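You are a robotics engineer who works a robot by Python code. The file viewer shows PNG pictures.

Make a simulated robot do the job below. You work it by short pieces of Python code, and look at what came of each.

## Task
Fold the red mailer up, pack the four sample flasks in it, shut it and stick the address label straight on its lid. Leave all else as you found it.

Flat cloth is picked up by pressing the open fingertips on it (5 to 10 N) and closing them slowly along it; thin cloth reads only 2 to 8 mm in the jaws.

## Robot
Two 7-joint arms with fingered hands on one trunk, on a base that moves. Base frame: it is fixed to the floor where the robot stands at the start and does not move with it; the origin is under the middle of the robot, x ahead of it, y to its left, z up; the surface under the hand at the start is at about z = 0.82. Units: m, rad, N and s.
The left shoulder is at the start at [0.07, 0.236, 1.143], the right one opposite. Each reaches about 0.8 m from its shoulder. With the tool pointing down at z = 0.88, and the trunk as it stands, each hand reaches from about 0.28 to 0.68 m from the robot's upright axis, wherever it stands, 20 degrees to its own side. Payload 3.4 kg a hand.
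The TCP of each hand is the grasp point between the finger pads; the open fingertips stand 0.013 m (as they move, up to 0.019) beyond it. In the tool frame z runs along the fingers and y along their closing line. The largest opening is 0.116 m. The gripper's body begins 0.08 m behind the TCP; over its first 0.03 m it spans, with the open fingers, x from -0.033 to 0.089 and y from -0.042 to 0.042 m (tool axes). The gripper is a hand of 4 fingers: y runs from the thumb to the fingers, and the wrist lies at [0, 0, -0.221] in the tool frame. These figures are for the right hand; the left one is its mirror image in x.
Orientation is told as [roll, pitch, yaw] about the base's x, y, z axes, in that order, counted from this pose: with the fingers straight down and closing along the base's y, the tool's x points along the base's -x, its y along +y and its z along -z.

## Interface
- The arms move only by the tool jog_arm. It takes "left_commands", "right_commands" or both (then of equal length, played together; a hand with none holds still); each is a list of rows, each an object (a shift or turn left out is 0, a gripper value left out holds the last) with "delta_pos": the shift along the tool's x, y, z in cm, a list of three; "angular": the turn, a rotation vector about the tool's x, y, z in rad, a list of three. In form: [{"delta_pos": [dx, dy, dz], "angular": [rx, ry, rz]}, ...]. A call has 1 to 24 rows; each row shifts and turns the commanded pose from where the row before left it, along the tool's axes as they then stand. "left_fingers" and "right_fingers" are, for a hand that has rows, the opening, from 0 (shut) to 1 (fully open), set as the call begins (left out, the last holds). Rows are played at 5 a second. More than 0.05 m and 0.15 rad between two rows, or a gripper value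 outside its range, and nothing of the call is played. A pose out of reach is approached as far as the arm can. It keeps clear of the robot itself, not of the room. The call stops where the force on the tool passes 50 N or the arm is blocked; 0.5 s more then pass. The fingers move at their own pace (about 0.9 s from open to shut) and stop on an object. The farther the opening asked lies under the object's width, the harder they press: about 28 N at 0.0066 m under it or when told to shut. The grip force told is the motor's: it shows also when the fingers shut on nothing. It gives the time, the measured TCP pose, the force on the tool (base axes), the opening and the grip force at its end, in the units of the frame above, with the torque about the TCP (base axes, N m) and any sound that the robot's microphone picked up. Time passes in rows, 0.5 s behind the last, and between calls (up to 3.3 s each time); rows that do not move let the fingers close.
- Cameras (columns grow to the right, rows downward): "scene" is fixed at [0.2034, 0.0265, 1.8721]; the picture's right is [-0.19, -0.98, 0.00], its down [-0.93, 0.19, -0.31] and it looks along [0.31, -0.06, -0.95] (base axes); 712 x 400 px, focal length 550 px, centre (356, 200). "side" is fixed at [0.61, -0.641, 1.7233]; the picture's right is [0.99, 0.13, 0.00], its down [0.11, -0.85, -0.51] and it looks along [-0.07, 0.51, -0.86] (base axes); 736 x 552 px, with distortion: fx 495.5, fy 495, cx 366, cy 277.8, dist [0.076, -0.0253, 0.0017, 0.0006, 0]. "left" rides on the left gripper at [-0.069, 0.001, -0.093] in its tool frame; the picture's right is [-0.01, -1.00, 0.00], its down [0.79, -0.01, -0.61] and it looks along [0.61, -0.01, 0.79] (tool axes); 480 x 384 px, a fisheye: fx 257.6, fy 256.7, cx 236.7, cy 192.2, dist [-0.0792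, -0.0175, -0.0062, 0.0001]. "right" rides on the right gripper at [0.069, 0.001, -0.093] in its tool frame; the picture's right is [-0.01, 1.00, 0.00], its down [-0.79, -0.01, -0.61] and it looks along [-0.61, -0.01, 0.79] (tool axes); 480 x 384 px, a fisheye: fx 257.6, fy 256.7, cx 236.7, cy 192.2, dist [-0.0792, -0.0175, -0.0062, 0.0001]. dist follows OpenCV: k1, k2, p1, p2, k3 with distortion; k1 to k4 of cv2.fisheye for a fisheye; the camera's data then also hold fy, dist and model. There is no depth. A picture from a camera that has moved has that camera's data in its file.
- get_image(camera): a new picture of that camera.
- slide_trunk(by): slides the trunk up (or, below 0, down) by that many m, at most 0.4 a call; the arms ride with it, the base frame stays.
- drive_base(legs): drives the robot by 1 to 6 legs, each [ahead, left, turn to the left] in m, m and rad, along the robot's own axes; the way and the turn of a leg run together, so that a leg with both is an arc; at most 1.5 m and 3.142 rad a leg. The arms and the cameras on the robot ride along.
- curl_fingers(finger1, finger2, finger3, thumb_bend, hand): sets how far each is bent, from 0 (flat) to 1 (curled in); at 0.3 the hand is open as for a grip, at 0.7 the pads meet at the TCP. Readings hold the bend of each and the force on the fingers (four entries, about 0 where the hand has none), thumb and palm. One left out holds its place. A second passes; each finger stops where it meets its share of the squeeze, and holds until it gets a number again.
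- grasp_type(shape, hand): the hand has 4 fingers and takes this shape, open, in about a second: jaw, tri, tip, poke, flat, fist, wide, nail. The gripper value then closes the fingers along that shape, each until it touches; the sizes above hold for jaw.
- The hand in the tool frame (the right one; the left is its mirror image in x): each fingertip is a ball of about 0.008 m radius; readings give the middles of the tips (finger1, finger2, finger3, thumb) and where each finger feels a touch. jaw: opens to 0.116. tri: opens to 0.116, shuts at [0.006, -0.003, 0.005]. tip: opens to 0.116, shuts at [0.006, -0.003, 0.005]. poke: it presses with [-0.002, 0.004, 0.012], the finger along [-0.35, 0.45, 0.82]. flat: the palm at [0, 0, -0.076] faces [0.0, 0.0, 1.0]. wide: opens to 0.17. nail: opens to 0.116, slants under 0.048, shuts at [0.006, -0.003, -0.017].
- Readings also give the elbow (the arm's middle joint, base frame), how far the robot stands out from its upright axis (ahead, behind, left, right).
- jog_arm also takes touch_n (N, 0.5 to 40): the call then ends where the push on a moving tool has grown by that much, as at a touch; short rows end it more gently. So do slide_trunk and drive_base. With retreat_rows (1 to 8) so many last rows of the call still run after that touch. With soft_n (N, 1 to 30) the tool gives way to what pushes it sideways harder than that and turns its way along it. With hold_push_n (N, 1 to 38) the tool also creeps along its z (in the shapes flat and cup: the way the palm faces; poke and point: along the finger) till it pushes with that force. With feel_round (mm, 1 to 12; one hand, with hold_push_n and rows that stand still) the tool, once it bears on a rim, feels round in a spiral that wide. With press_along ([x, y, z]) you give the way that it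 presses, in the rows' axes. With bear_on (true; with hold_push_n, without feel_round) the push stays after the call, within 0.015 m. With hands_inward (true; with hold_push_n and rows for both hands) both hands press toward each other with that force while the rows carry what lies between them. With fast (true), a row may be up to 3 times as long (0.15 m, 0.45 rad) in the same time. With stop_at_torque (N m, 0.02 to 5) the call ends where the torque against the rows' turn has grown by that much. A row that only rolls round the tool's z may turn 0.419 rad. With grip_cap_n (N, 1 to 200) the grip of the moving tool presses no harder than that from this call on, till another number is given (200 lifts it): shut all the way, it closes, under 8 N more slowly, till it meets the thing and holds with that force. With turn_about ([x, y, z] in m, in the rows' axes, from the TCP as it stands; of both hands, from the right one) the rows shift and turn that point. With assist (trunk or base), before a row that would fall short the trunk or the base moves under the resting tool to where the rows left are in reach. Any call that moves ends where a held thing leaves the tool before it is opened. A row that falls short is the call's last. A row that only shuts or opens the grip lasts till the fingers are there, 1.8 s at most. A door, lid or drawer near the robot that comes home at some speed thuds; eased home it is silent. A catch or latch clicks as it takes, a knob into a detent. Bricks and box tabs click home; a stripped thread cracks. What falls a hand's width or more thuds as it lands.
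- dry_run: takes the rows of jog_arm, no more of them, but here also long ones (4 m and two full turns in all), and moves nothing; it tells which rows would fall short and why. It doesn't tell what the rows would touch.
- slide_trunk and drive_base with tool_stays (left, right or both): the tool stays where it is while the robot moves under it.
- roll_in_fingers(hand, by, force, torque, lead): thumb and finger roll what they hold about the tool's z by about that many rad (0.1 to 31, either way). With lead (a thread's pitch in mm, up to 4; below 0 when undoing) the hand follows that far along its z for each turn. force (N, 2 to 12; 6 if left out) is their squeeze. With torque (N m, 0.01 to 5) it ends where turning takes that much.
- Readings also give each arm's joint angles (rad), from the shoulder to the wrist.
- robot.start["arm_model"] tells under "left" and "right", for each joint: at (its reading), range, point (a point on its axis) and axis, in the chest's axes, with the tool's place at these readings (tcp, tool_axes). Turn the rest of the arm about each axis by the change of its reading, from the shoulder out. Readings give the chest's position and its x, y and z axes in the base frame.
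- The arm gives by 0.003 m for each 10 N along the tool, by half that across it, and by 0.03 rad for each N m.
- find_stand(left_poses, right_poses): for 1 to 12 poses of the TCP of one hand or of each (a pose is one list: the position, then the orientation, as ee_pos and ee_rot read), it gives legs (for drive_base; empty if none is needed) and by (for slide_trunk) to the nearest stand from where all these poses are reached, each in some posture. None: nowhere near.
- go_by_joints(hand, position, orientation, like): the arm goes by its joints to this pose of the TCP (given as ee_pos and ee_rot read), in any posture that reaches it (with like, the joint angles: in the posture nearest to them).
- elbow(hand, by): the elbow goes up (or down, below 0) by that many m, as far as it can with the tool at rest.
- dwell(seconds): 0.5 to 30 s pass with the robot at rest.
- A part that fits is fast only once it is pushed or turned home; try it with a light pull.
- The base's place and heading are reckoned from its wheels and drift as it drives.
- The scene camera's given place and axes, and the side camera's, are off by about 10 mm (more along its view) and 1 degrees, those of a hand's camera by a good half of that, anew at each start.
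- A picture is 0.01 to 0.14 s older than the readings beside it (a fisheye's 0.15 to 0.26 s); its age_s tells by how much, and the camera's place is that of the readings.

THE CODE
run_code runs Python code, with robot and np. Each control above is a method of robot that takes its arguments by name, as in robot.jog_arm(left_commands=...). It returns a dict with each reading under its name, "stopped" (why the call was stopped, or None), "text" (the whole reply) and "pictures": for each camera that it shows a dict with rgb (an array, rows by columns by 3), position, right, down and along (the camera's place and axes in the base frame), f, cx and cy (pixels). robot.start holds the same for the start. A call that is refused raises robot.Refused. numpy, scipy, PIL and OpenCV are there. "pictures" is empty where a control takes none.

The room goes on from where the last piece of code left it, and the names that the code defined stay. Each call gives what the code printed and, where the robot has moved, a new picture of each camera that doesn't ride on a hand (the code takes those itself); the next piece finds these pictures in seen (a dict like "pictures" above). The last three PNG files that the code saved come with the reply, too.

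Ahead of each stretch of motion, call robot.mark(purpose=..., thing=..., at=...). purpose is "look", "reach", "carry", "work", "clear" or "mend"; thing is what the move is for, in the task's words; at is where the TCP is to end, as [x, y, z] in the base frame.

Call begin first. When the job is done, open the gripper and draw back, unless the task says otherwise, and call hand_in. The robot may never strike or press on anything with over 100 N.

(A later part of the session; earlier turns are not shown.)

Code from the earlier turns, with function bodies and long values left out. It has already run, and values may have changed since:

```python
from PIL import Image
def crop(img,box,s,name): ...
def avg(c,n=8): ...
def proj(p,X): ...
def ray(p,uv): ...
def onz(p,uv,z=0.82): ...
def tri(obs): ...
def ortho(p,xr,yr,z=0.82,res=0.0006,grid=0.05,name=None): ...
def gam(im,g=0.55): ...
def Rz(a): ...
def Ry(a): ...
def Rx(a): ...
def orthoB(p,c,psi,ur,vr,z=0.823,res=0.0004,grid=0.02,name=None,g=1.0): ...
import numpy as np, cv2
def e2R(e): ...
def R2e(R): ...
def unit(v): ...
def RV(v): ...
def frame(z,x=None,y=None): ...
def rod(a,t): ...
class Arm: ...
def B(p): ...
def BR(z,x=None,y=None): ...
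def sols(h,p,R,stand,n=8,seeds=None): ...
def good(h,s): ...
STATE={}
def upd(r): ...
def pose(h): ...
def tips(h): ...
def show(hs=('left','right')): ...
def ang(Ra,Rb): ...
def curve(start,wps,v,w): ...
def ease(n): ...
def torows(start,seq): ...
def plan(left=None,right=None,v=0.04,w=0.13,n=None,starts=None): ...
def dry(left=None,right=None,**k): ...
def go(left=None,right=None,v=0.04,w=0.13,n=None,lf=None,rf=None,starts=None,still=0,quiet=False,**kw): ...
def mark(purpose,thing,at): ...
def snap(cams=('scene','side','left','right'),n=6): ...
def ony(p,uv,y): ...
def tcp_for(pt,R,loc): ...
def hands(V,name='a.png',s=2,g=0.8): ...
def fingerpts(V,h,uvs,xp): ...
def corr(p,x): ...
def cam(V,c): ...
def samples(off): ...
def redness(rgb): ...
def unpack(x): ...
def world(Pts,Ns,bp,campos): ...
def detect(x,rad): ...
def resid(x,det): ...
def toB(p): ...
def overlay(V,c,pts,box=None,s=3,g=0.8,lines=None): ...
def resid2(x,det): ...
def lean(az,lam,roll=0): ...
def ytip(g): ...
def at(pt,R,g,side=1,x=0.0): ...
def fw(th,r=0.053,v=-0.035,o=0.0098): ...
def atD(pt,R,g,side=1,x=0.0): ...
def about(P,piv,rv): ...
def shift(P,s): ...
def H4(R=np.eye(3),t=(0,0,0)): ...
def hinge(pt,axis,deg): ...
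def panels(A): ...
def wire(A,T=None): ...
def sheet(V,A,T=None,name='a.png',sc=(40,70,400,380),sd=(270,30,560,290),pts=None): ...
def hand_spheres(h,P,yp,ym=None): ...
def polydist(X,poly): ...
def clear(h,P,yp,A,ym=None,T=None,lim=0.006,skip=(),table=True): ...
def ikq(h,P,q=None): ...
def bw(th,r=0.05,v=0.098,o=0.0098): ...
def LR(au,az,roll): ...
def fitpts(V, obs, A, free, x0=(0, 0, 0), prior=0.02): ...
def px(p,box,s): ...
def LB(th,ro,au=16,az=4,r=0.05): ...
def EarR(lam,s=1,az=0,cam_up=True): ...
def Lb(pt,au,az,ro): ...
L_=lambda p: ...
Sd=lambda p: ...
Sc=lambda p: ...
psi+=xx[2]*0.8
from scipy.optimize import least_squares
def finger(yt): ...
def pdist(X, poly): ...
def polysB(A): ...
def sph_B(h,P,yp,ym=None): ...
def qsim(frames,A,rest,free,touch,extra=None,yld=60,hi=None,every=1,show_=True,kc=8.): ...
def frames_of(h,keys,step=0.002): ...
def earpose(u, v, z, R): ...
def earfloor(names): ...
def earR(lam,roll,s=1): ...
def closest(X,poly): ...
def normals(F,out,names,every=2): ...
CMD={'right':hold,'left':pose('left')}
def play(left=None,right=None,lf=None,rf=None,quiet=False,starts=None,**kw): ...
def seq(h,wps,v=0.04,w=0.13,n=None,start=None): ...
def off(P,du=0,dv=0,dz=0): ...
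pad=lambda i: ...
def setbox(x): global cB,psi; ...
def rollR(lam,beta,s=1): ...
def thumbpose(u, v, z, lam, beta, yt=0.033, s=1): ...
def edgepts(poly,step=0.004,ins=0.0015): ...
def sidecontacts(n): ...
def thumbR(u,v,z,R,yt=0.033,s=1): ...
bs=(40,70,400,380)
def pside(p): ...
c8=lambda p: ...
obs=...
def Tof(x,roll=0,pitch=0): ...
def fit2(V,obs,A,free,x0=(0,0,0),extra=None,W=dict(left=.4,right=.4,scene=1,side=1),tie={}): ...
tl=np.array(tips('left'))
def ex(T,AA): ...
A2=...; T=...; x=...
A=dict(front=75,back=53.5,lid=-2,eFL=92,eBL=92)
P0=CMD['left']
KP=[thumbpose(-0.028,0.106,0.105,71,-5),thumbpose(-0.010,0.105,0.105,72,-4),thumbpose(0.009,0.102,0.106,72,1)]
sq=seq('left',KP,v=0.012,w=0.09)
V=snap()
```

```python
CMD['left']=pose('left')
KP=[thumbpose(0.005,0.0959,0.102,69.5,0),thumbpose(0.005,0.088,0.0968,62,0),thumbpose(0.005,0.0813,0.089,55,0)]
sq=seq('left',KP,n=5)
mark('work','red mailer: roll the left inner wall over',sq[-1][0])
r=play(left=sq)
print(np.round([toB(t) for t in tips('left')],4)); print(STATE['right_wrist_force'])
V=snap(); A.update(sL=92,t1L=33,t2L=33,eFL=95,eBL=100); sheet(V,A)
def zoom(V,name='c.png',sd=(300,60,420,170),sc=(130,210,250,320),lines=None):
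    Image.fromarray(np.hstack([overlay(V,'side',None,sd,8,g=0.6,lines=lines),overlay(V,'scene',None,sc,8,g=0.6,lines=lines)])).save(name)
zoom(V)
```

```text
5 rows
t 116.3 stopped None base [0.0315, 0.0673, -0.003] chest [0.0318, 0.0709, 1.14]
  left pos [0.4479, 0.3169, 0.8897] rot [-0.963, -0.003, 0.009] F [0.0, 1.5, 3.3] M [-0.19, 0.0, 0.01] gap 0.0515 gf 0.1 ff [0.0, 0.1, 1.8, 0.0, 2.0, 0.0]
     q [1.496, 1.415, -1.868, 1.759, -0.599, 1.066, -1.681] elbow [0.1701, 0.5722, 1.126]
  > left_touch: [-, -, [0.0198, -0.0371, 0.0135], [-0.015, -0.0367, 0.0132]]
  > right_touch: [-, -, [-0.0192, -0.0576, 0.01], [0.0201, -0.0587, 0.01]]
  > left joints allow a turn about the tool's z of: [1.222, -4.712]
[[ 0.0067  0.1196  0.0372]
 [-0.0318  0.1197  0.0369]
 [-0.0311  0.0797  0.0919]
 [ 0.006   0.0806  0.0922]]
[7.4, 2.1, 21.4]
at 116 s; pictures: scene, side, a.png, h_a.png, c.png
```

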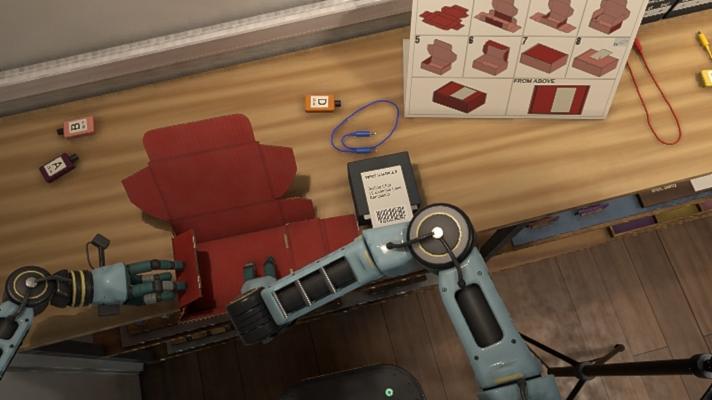

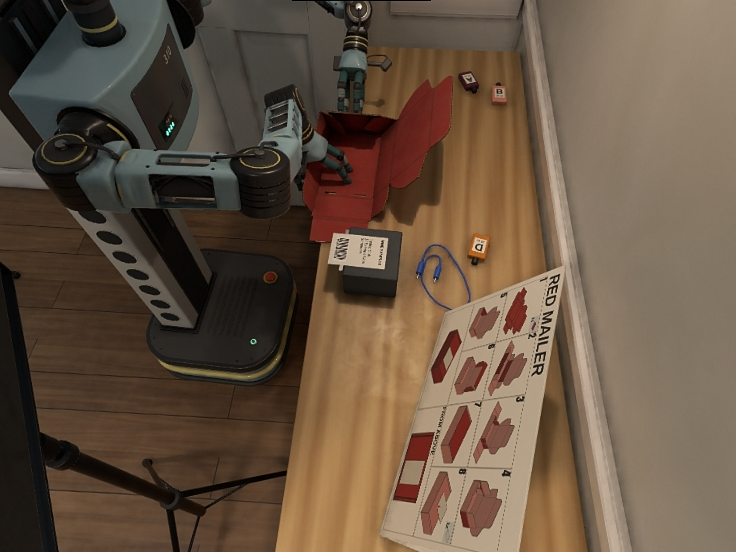

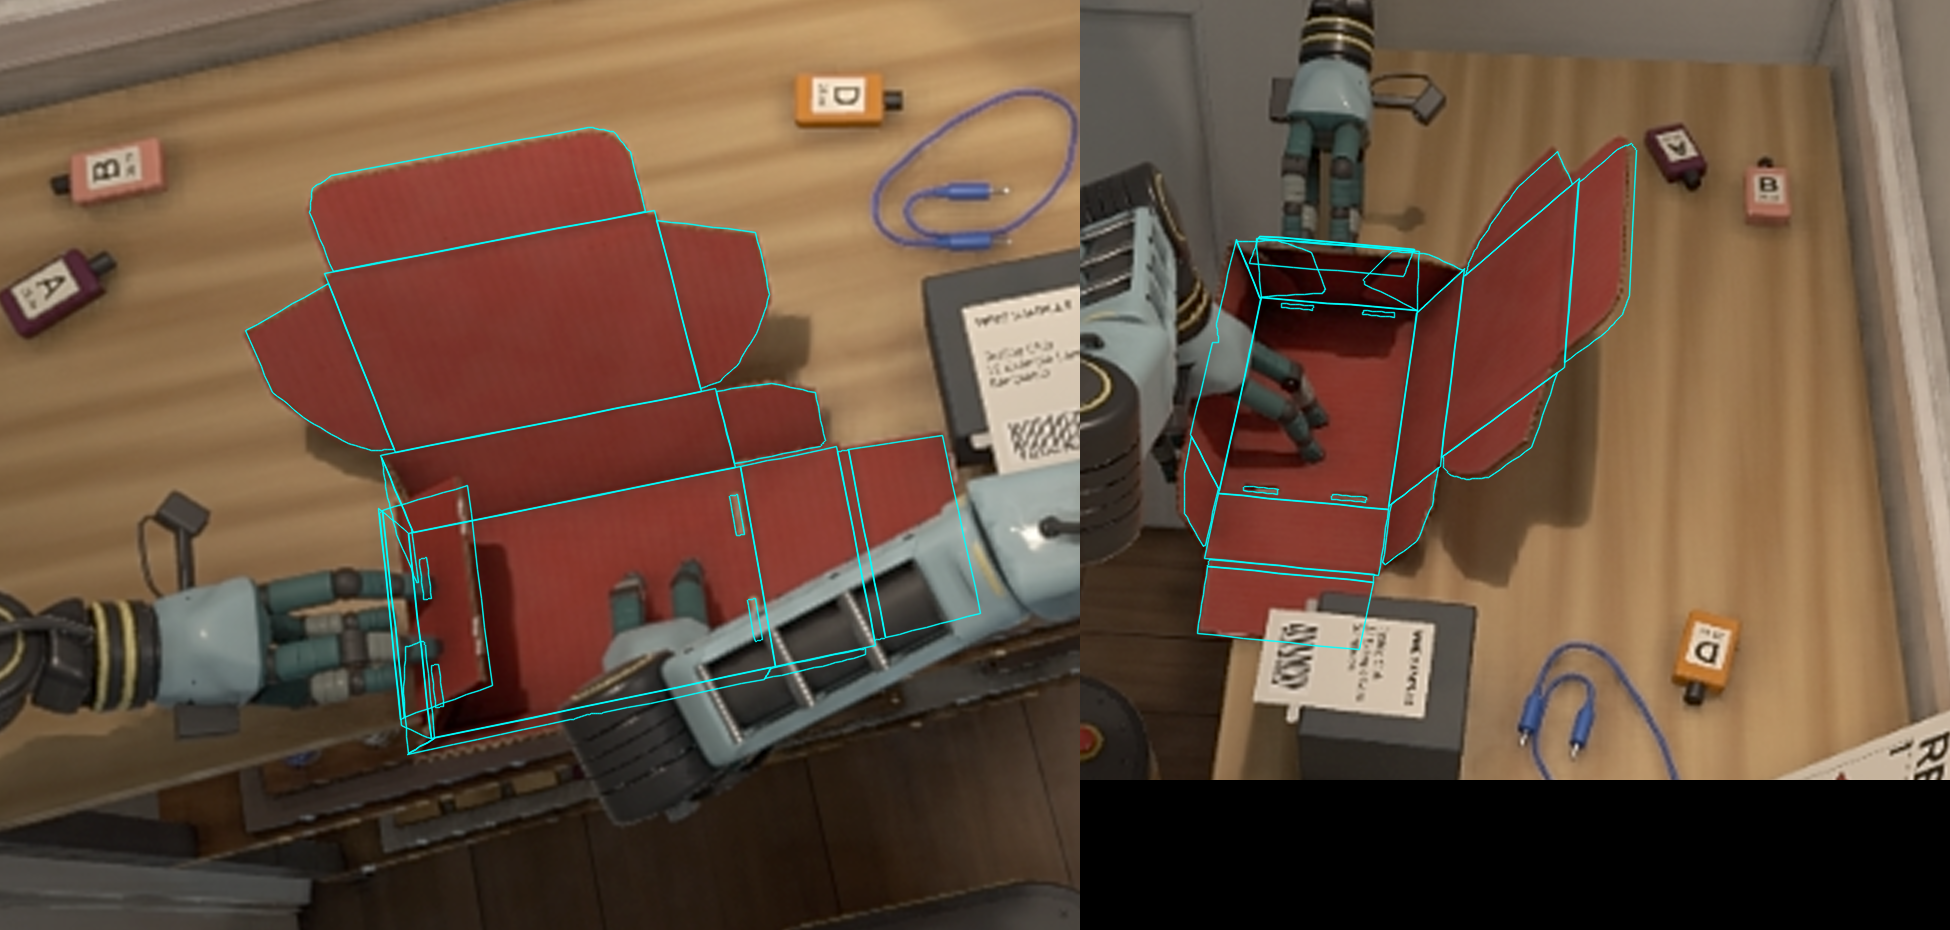

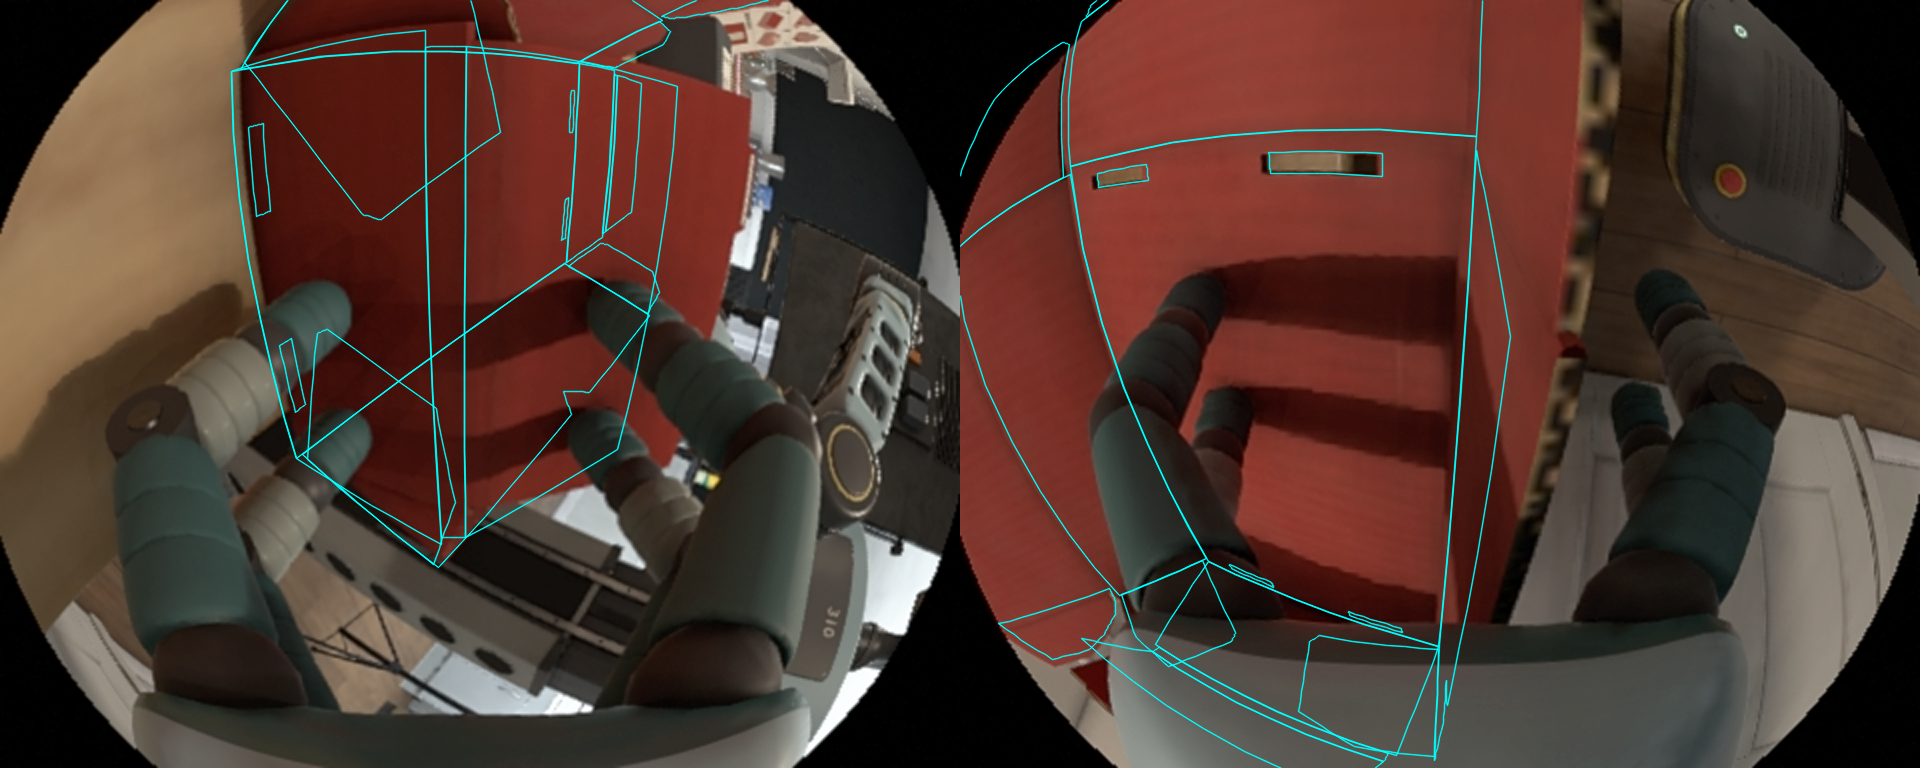

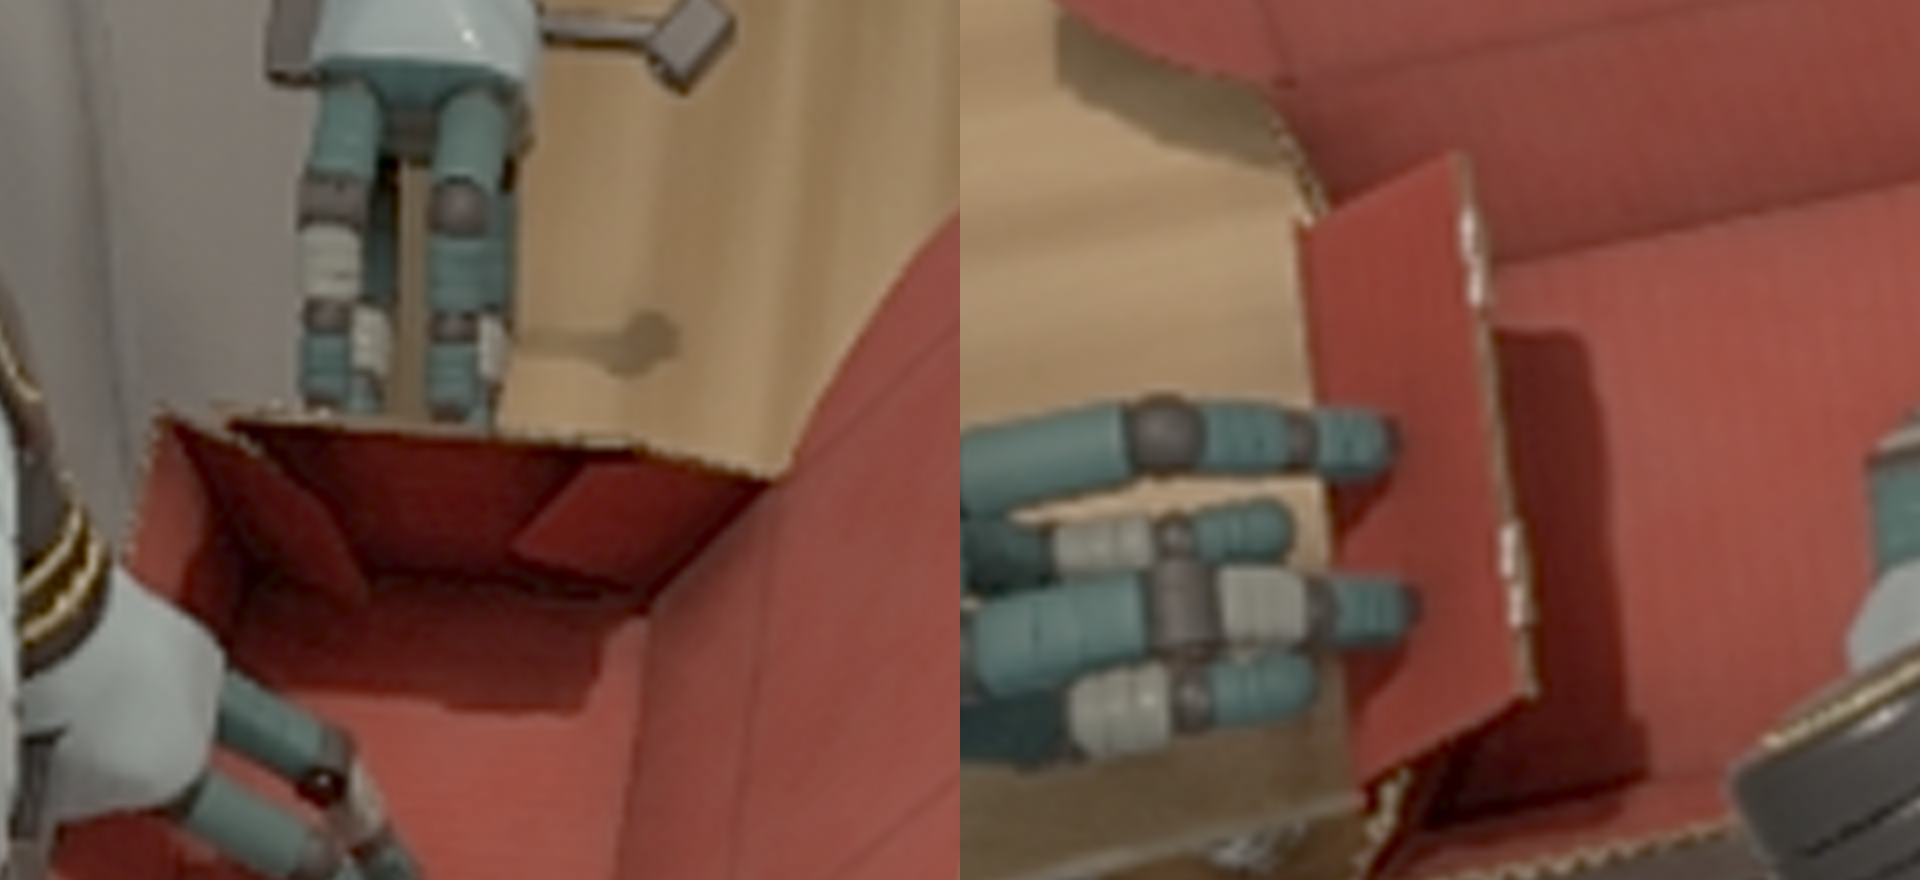

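```python
zs=lambda p:px(p,(300,60,420,170),8); zc=lambda p:px((p[0]-960,p[1]),(130,210,250,320),8)
obs=[('right','floor',(35,-101.5),(79.5,89.5)),('right','floor',(-35,-101.5),(181,81.5)),
('scene','t2R',(60.5,-243),px((941,433),bs,3)),('scene','dustL',(234,152.5),px((246,330),bs,3)),('scene','dustR',(234,-152.5),px((757,232),bs,3)),
('scene','t2L',(60.5,243),zc((1458,152))),('scene','t2L',(-60.5,243),zc((1530,692))),('scene','sL',(67,173.5,-3),zc((1297,228))),('scene','sL',(-67,173.5,-3),zc((1360,795))),
('left','sL',(67,173.5,-3),(236,11)),('left','t2L',(60.5,243,-3),(375,49)),('left','sL',(67,109,-3),(124,32)),
('side','t2L',(60.5,243),zs((640,448))),('side','t2L',(-60.5,243),zs((218,412))),
('side','eFL',(-70,163),zs((362,603))),('side','eBL',(74,167),zs((520,542))),('side','eBL',(113,167),zs((592,462))),('side','back',(131,106),zs((780,480))),('side','front',(-131,106),zs((165,420)))]
tl=np.array(tips('left'))
x,T,A2=fit2(V,obs,dict(A,sL=98,t1L=22,t2L=22,eFL=115,eBL=103),['back','sL','t1L','t2L','front','eFL','eBL'],extra=lambda T,AA:np.r_[ex(T,AA),(AA['t1L']-AA['t2L'])/20])
sheet(V,A2,T); zoom(V,lines=list(wire(A2,T).values()))
```

```text
pose [ 0.0011 -0.0008 -0.0051] {'back': 54.8, 'sL': 102.7, 't1L': 13.8, 't2L': 20.6, 'front': 70.6, 'eFL': 125.6, 'eBL': 111.2} res [-1.  -1.  -1.4 -0.6  0.6  0.4  0.  -0.1  0.3  0.4  0.3 -0.7 -0.8 -0.3
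  0.3 -1.2 -0.1  0.2 -2.7  0.6 -0.6  0.3 -3.8  0.2 -1.6 -0.3 -0.9 -0.4
 -0.2 -0.2 -0.  -0.3  0.2  0.2  0.7 -0.5 -0.  -2.4  0.4  0.9 -0.3]
at 116 s; pictures: a.png, h_a.png, c.png
```

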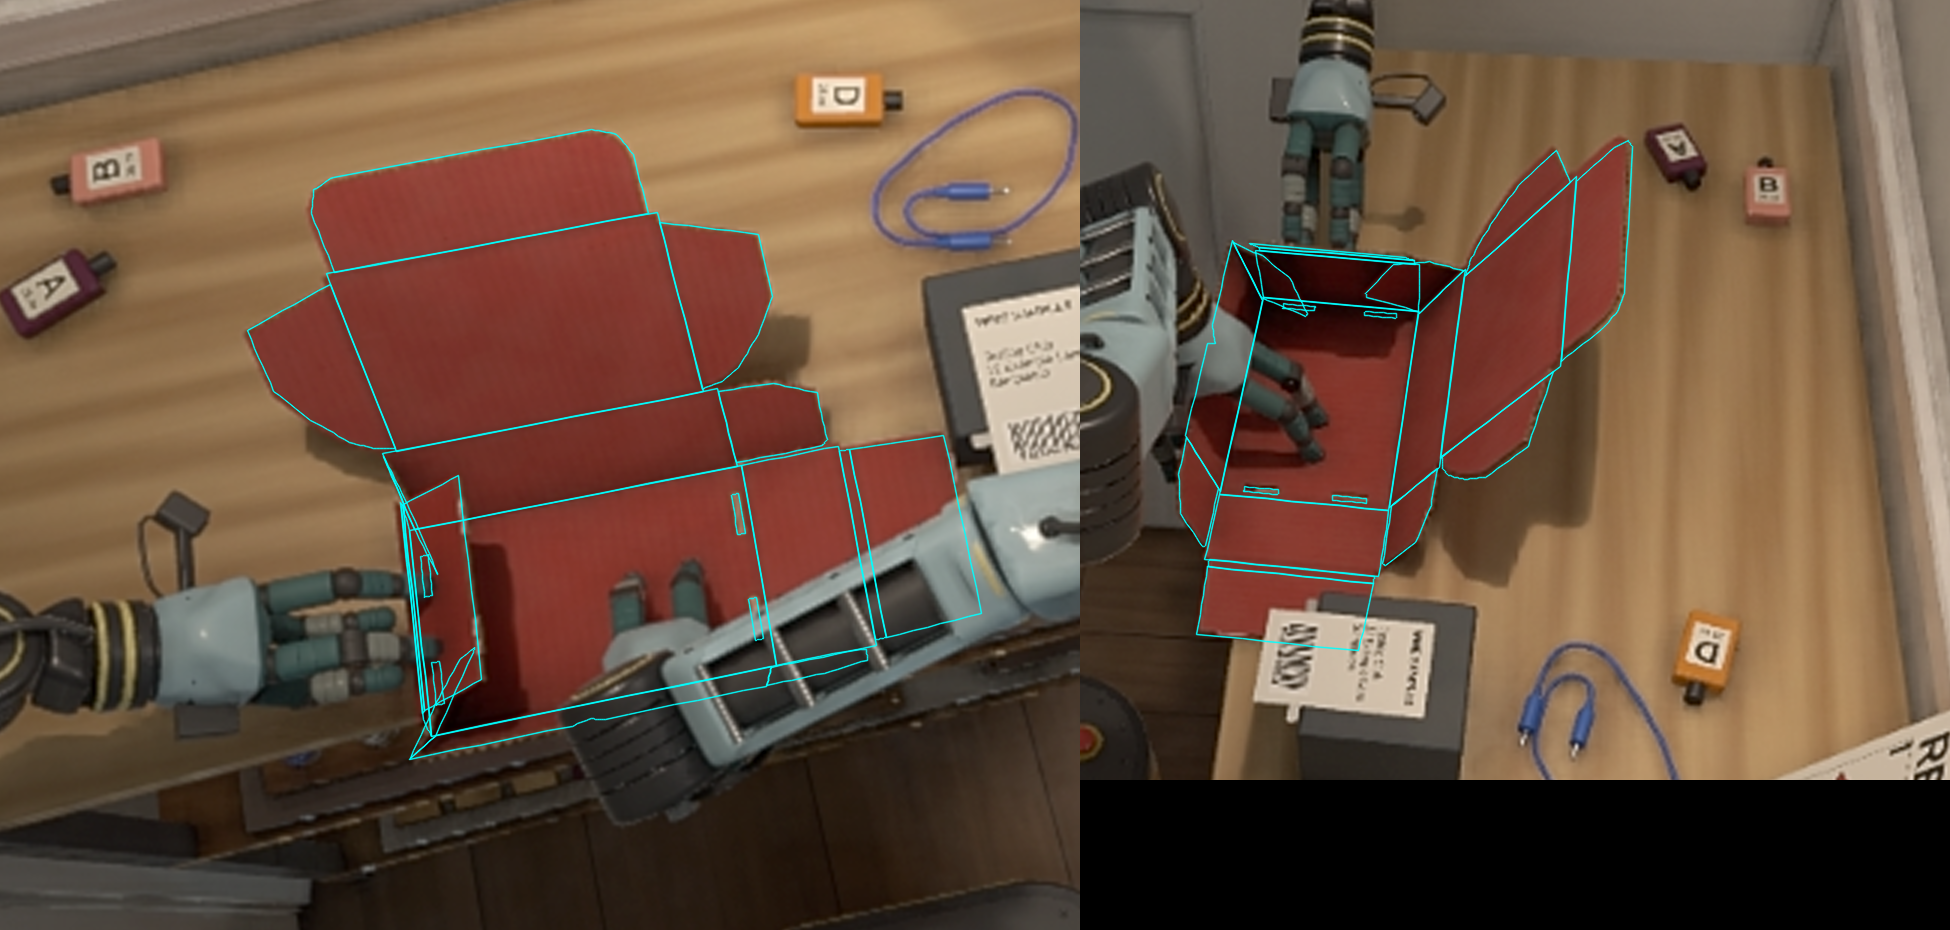

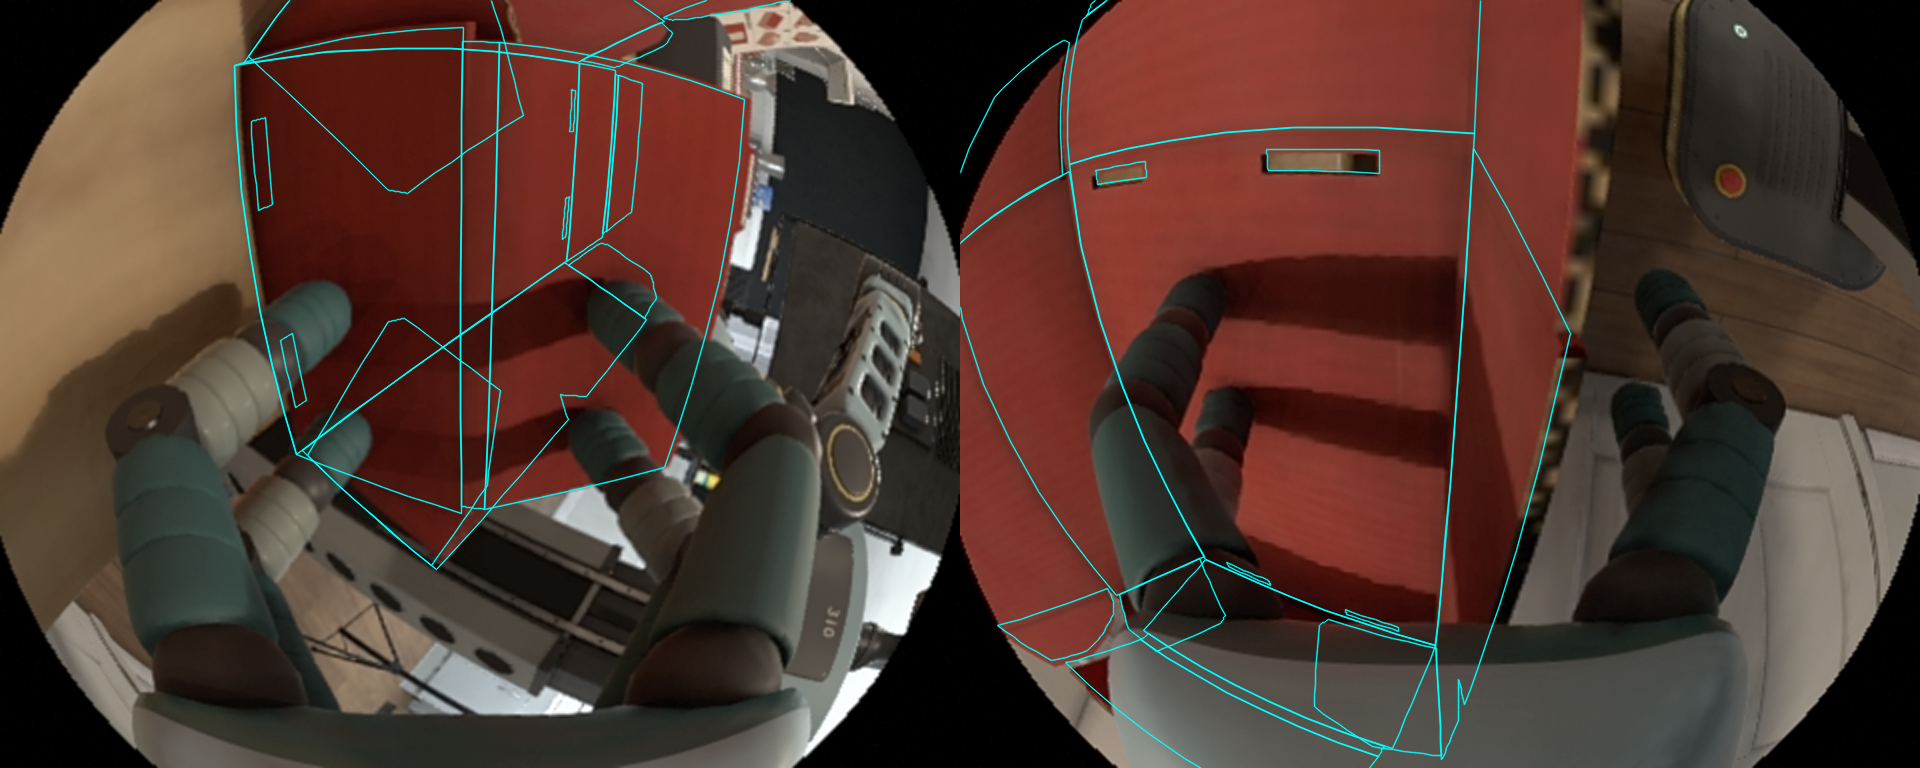

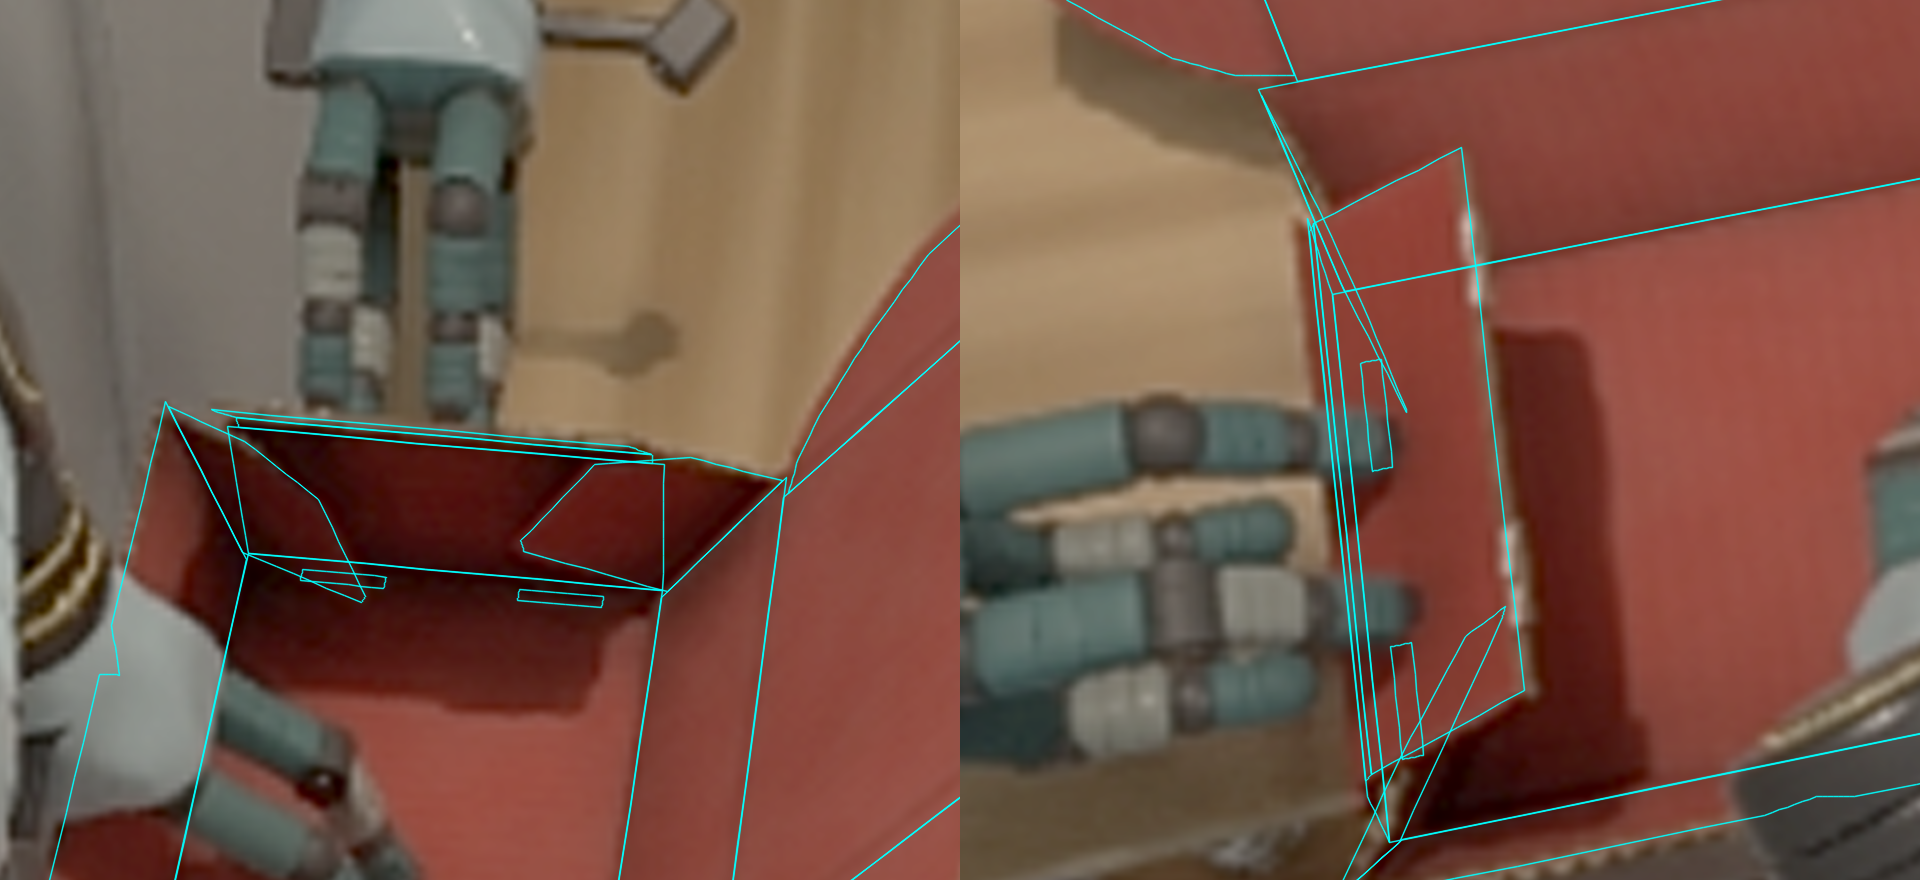

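```python
setbox(np.array([0.0005,-0.0004,-0.003]))
P0=CMD['left']; print(np.round(toB(P0[0]+P0[1]@np.array([-0.019,-0.033,0.005])),4))
KP=[thumbpose(0.005,0.089,0.0855,56,0),thumbpose(0.005,0.0855,0.0785,56,0)]
sq=seq('left',KP,n=4)
r=play(left=sq)
print(np.round([toB(t) for t in tips('left')],4)); print(STATE['right_wrist_force'])
V=snap(); A.update(sL=91,t1L=35,t2L=37,eFL=98,eBL=103,front=73,back=57); sheet(V,A); zoom(V)
```

```text
box [0.4617 0.2128 0.823 ] 0.004
[0.0043 0.0817 0.089 ]
4 rows
t 117.6 stopped None base [0.0315, 0.0673, -0.003] chest [0.0306, 0.0715, 1.1394]
  left pos [0.4494, 0.3196, 0.8811] rot [-0.976, 0.0, 0.002] F [0.6, 2.1, 4.0] M [-0.2, 0.02, 0.01] gap 0.0506 gf 0.0 ff [0.0, 0.1, 2.4, 0.0, 2.9, 0.1]
     q [1.466, 1.395, -1.871, 1.719, -0.567, 1.075, -1.735] elbow [0.1757, 0.5685, 1.1238]
  > left_touch: [-, -, [0.0176, -0.0374, 0.0132], [-0.0177, -0.0348, 0.0135]]
  > right_touch: [-, -, [-0.0191, -0.0577, 0.0097], [0.0193, -0.0595, 0.01]]
  > left joints allow a turn about the tool's z of: [1.222, -4.887]
[[ 0.0074  0.1221  0.0284]
 [-0.0311  0.1225  0.0282]
 [-0.0305  0.0831  0.0836]
 [ 0.0069  0.0857  0.0831]]
[6.3, 1.7, 20.4]
at 118 s; pictures: scene, side, a.png, h_a.png, c.png
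```

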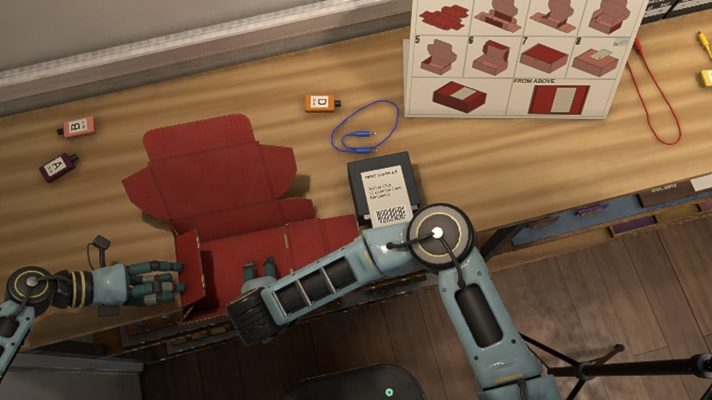

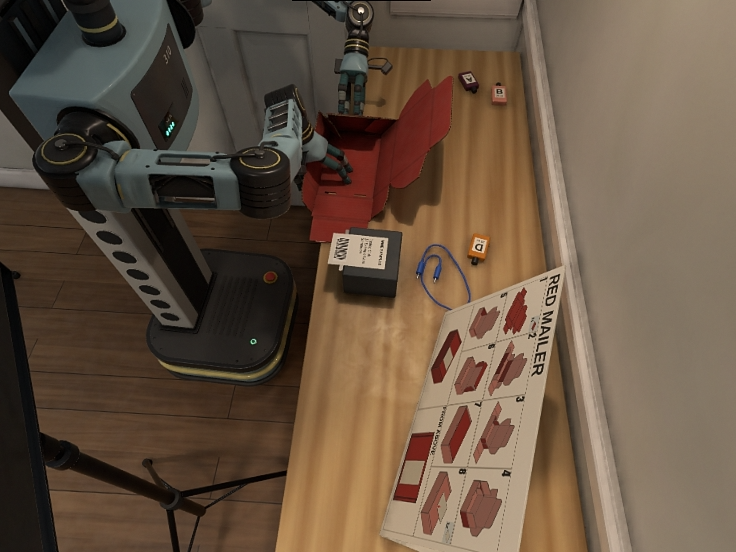

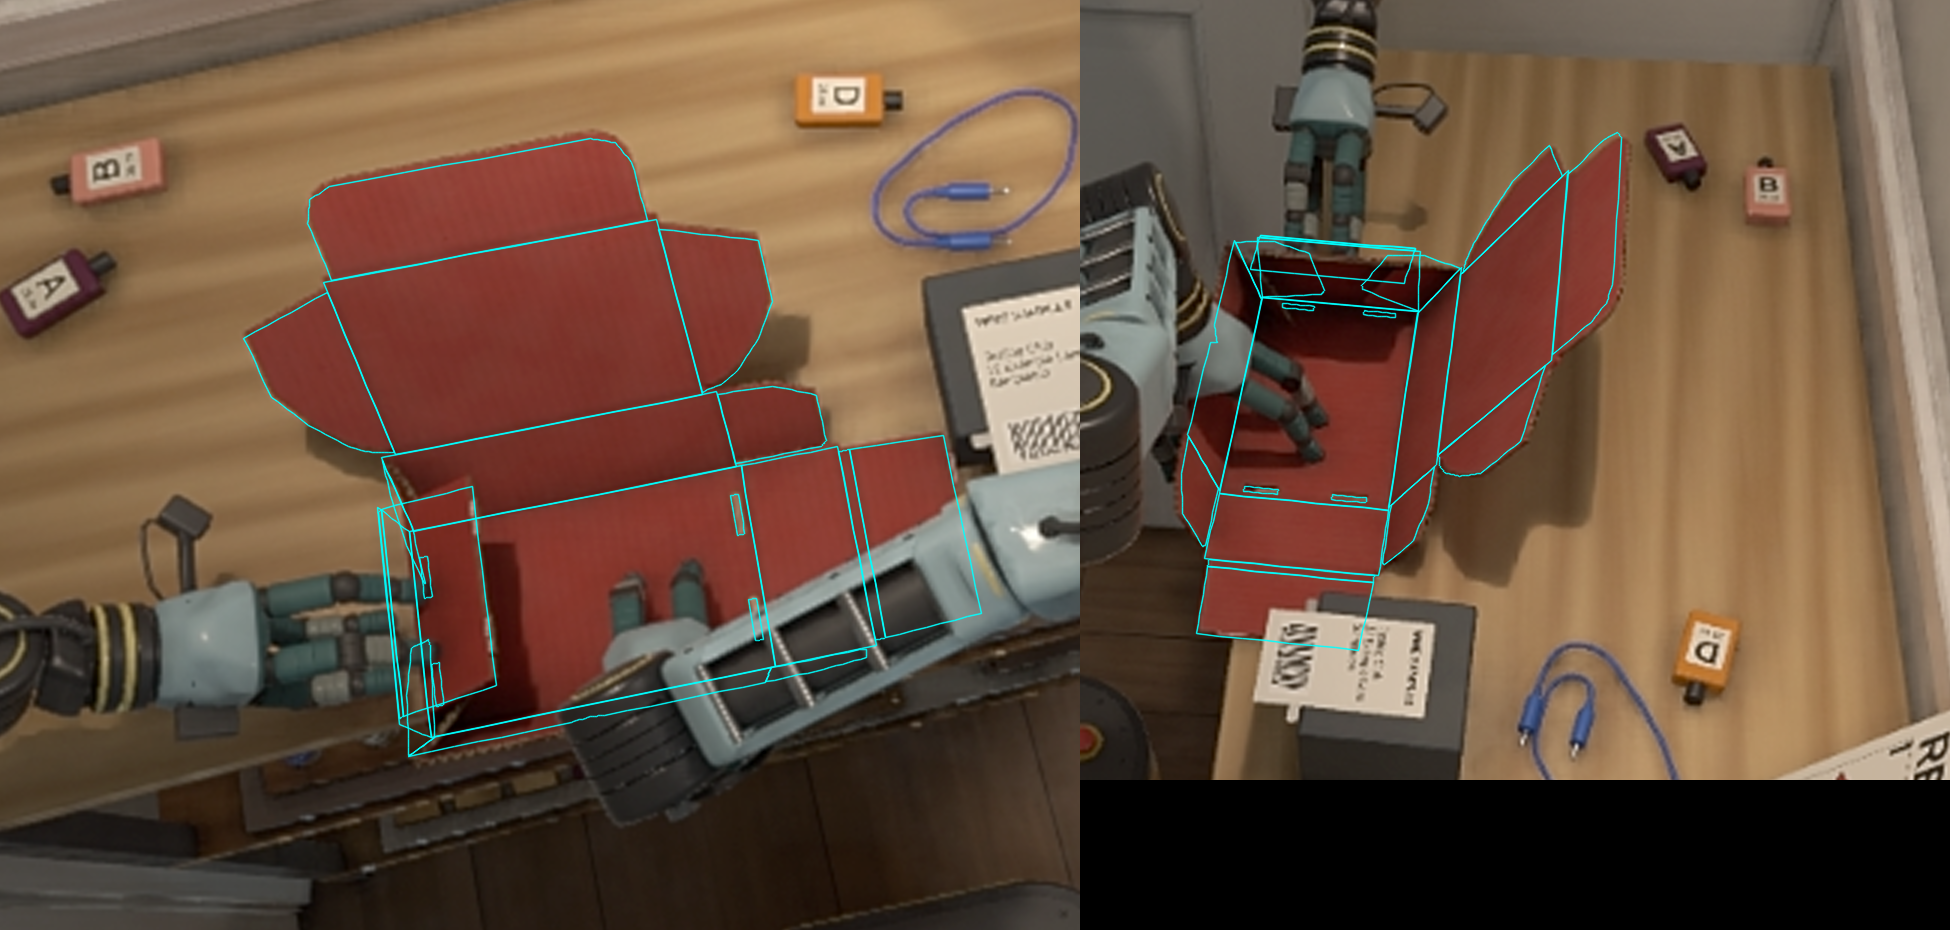

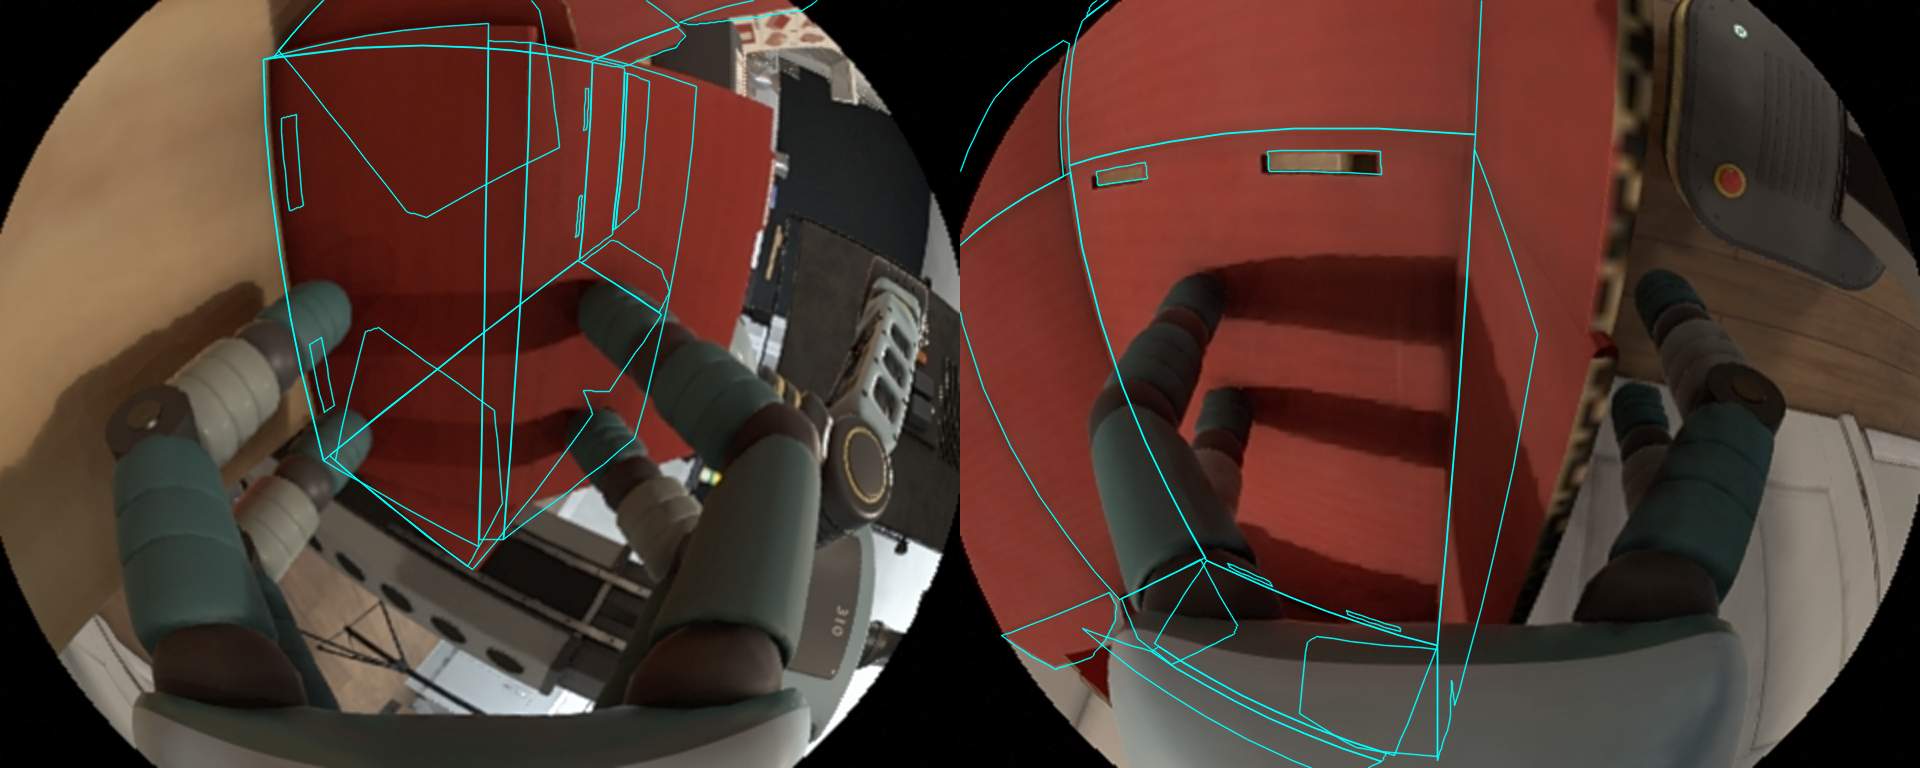

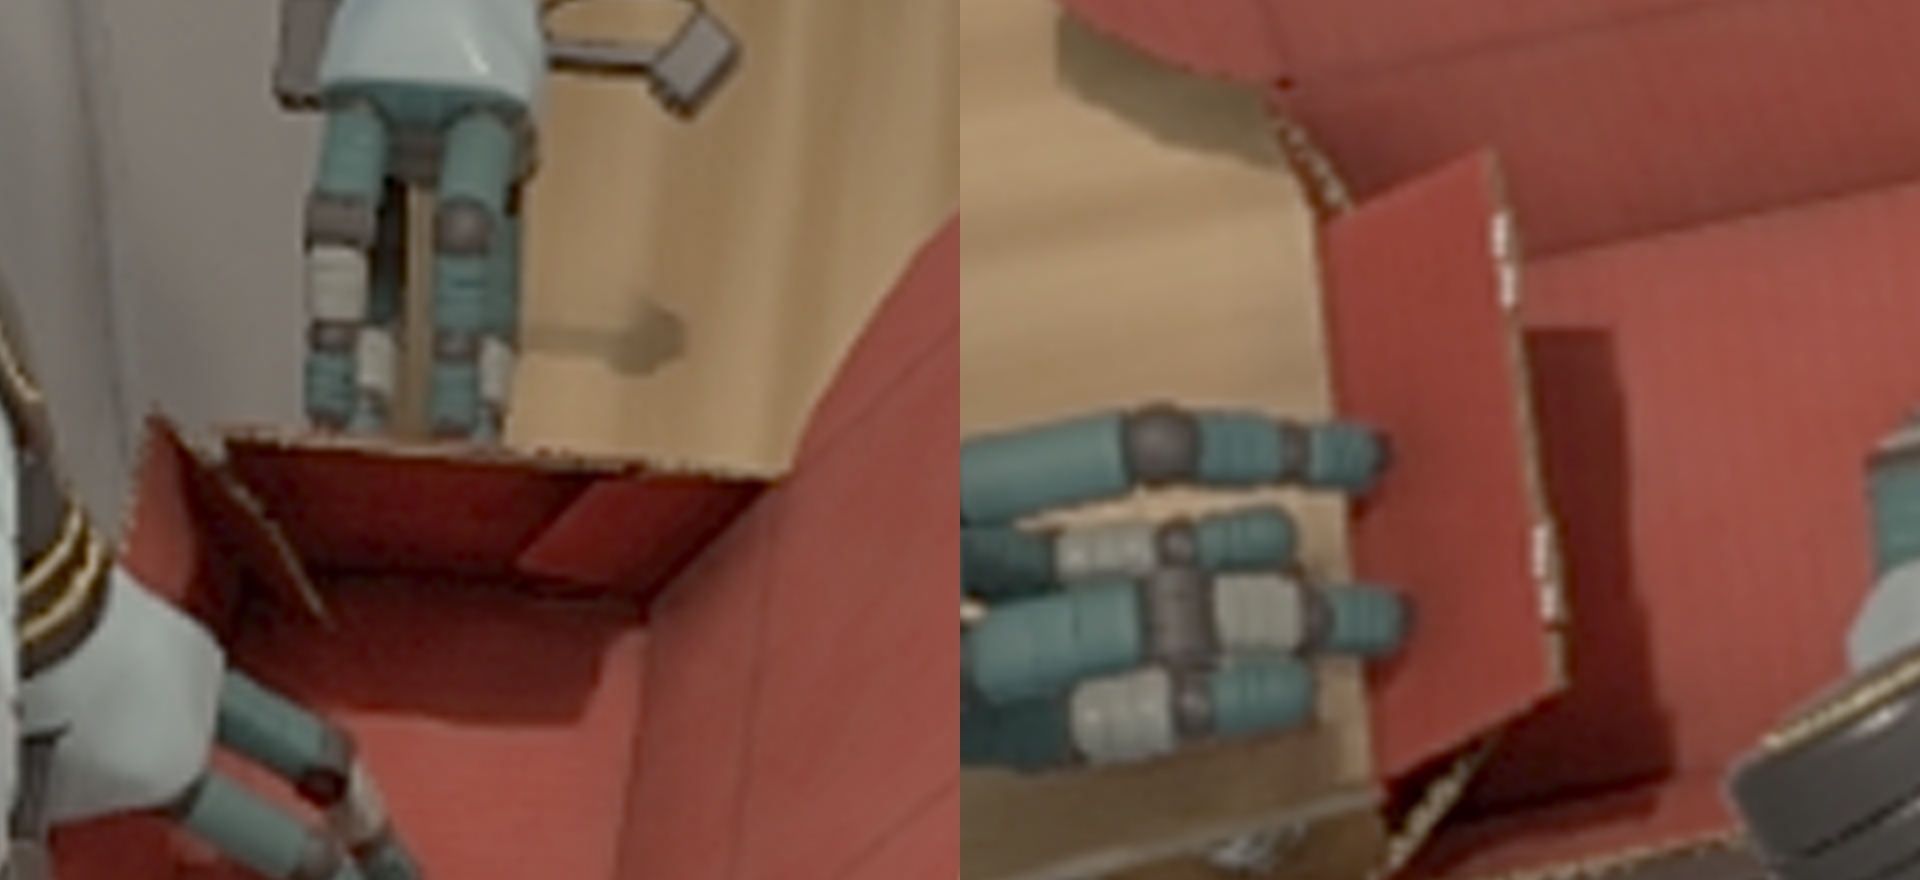

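```python
KP=[thumbpose(0.005,0.066,0.092,48,0,yt=0.04),thumbpose(0.005,0.054,0.086,37,0,yt=0.04),thumbpose(0.005,0.052,0.078,33,0,yt=0.04)]
sq=seq('left',KP,n=6)
for P in sq: print(np.round(toB(P[0]+P[1]@np.array([-0.019,-0.04,0.005])),4),np.round(toB(P[0]+P[1]@np.array([-0.019,0.04,0.005])),4))
r=play(left=sq,lf=0.376)
print(np.round([toB(t) for t in tips('left')],4)); print(STATE['right_wrist_force'])
V=snap(); A.update(sL=94,t1L=38,t2L=42,eFL=105,eBL=105,front=70,back=55); sheet(V,A); zoom(V)
```

```text
[0.005  0.0757 0.0885] [0.005  0.1234 0.0243]
[0.005  0.0674 0.0922] [0.005  0.1199 0.0319]
[0.005  0.0613 0.0903] [0.005  0.1184 0.0342]
[0.005  0.0564 0.0878] [0.005  0.1176 0.0363]
[0.005  0.0532 0.0842] [0.005  0.1182 0.0376]
[0.005 0.052 0.078] [0.005  0.1191 0.0344]
6 rows
t 119.5 stopped None base [0.0316, 0.0673, -0.003] chest [0.0308, 0.0714, 1.139]
  left pos [0.4483, 0.3, 0.8849] rot [-0.579, -0.004, 0.006] F [-0.4, 2.5, 2.9] M [-0.14, 0.07, 0.03] gap 0.0569 gf 0.9 ff [0.0, 0.0, 2.7, 0.1, 0.2, 0.0]
     q [1.726, 1.349, -1.957, 1.958, -1.091, 1.045, -1.159] elbow [0.188, 0.5638, 1.1434]
  > left_touch: [-, -, [0.0186, -0.0381, 0.0121], [-0.0192, -0.0355, 0.0109]]
  > right_touch: [-, -, [-0.0186, -0.0593, 0.0101], [0.0193, -0.0594, 0.0103]]
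  > left joints allow a turn about the tool's z of: [1.745, -4.189]
[[ 0.0058  0.1155  0.0389]
 [-0.0317  0.1155  0.0396]
 [-0.0319  0.0554  0.0783]
 [ 0.0057  0.0543  0.0785]]
[5.6, 1.8, 21.0]
at 119 s; pictures: scene, side, a.png, h_a.png, c.png
```

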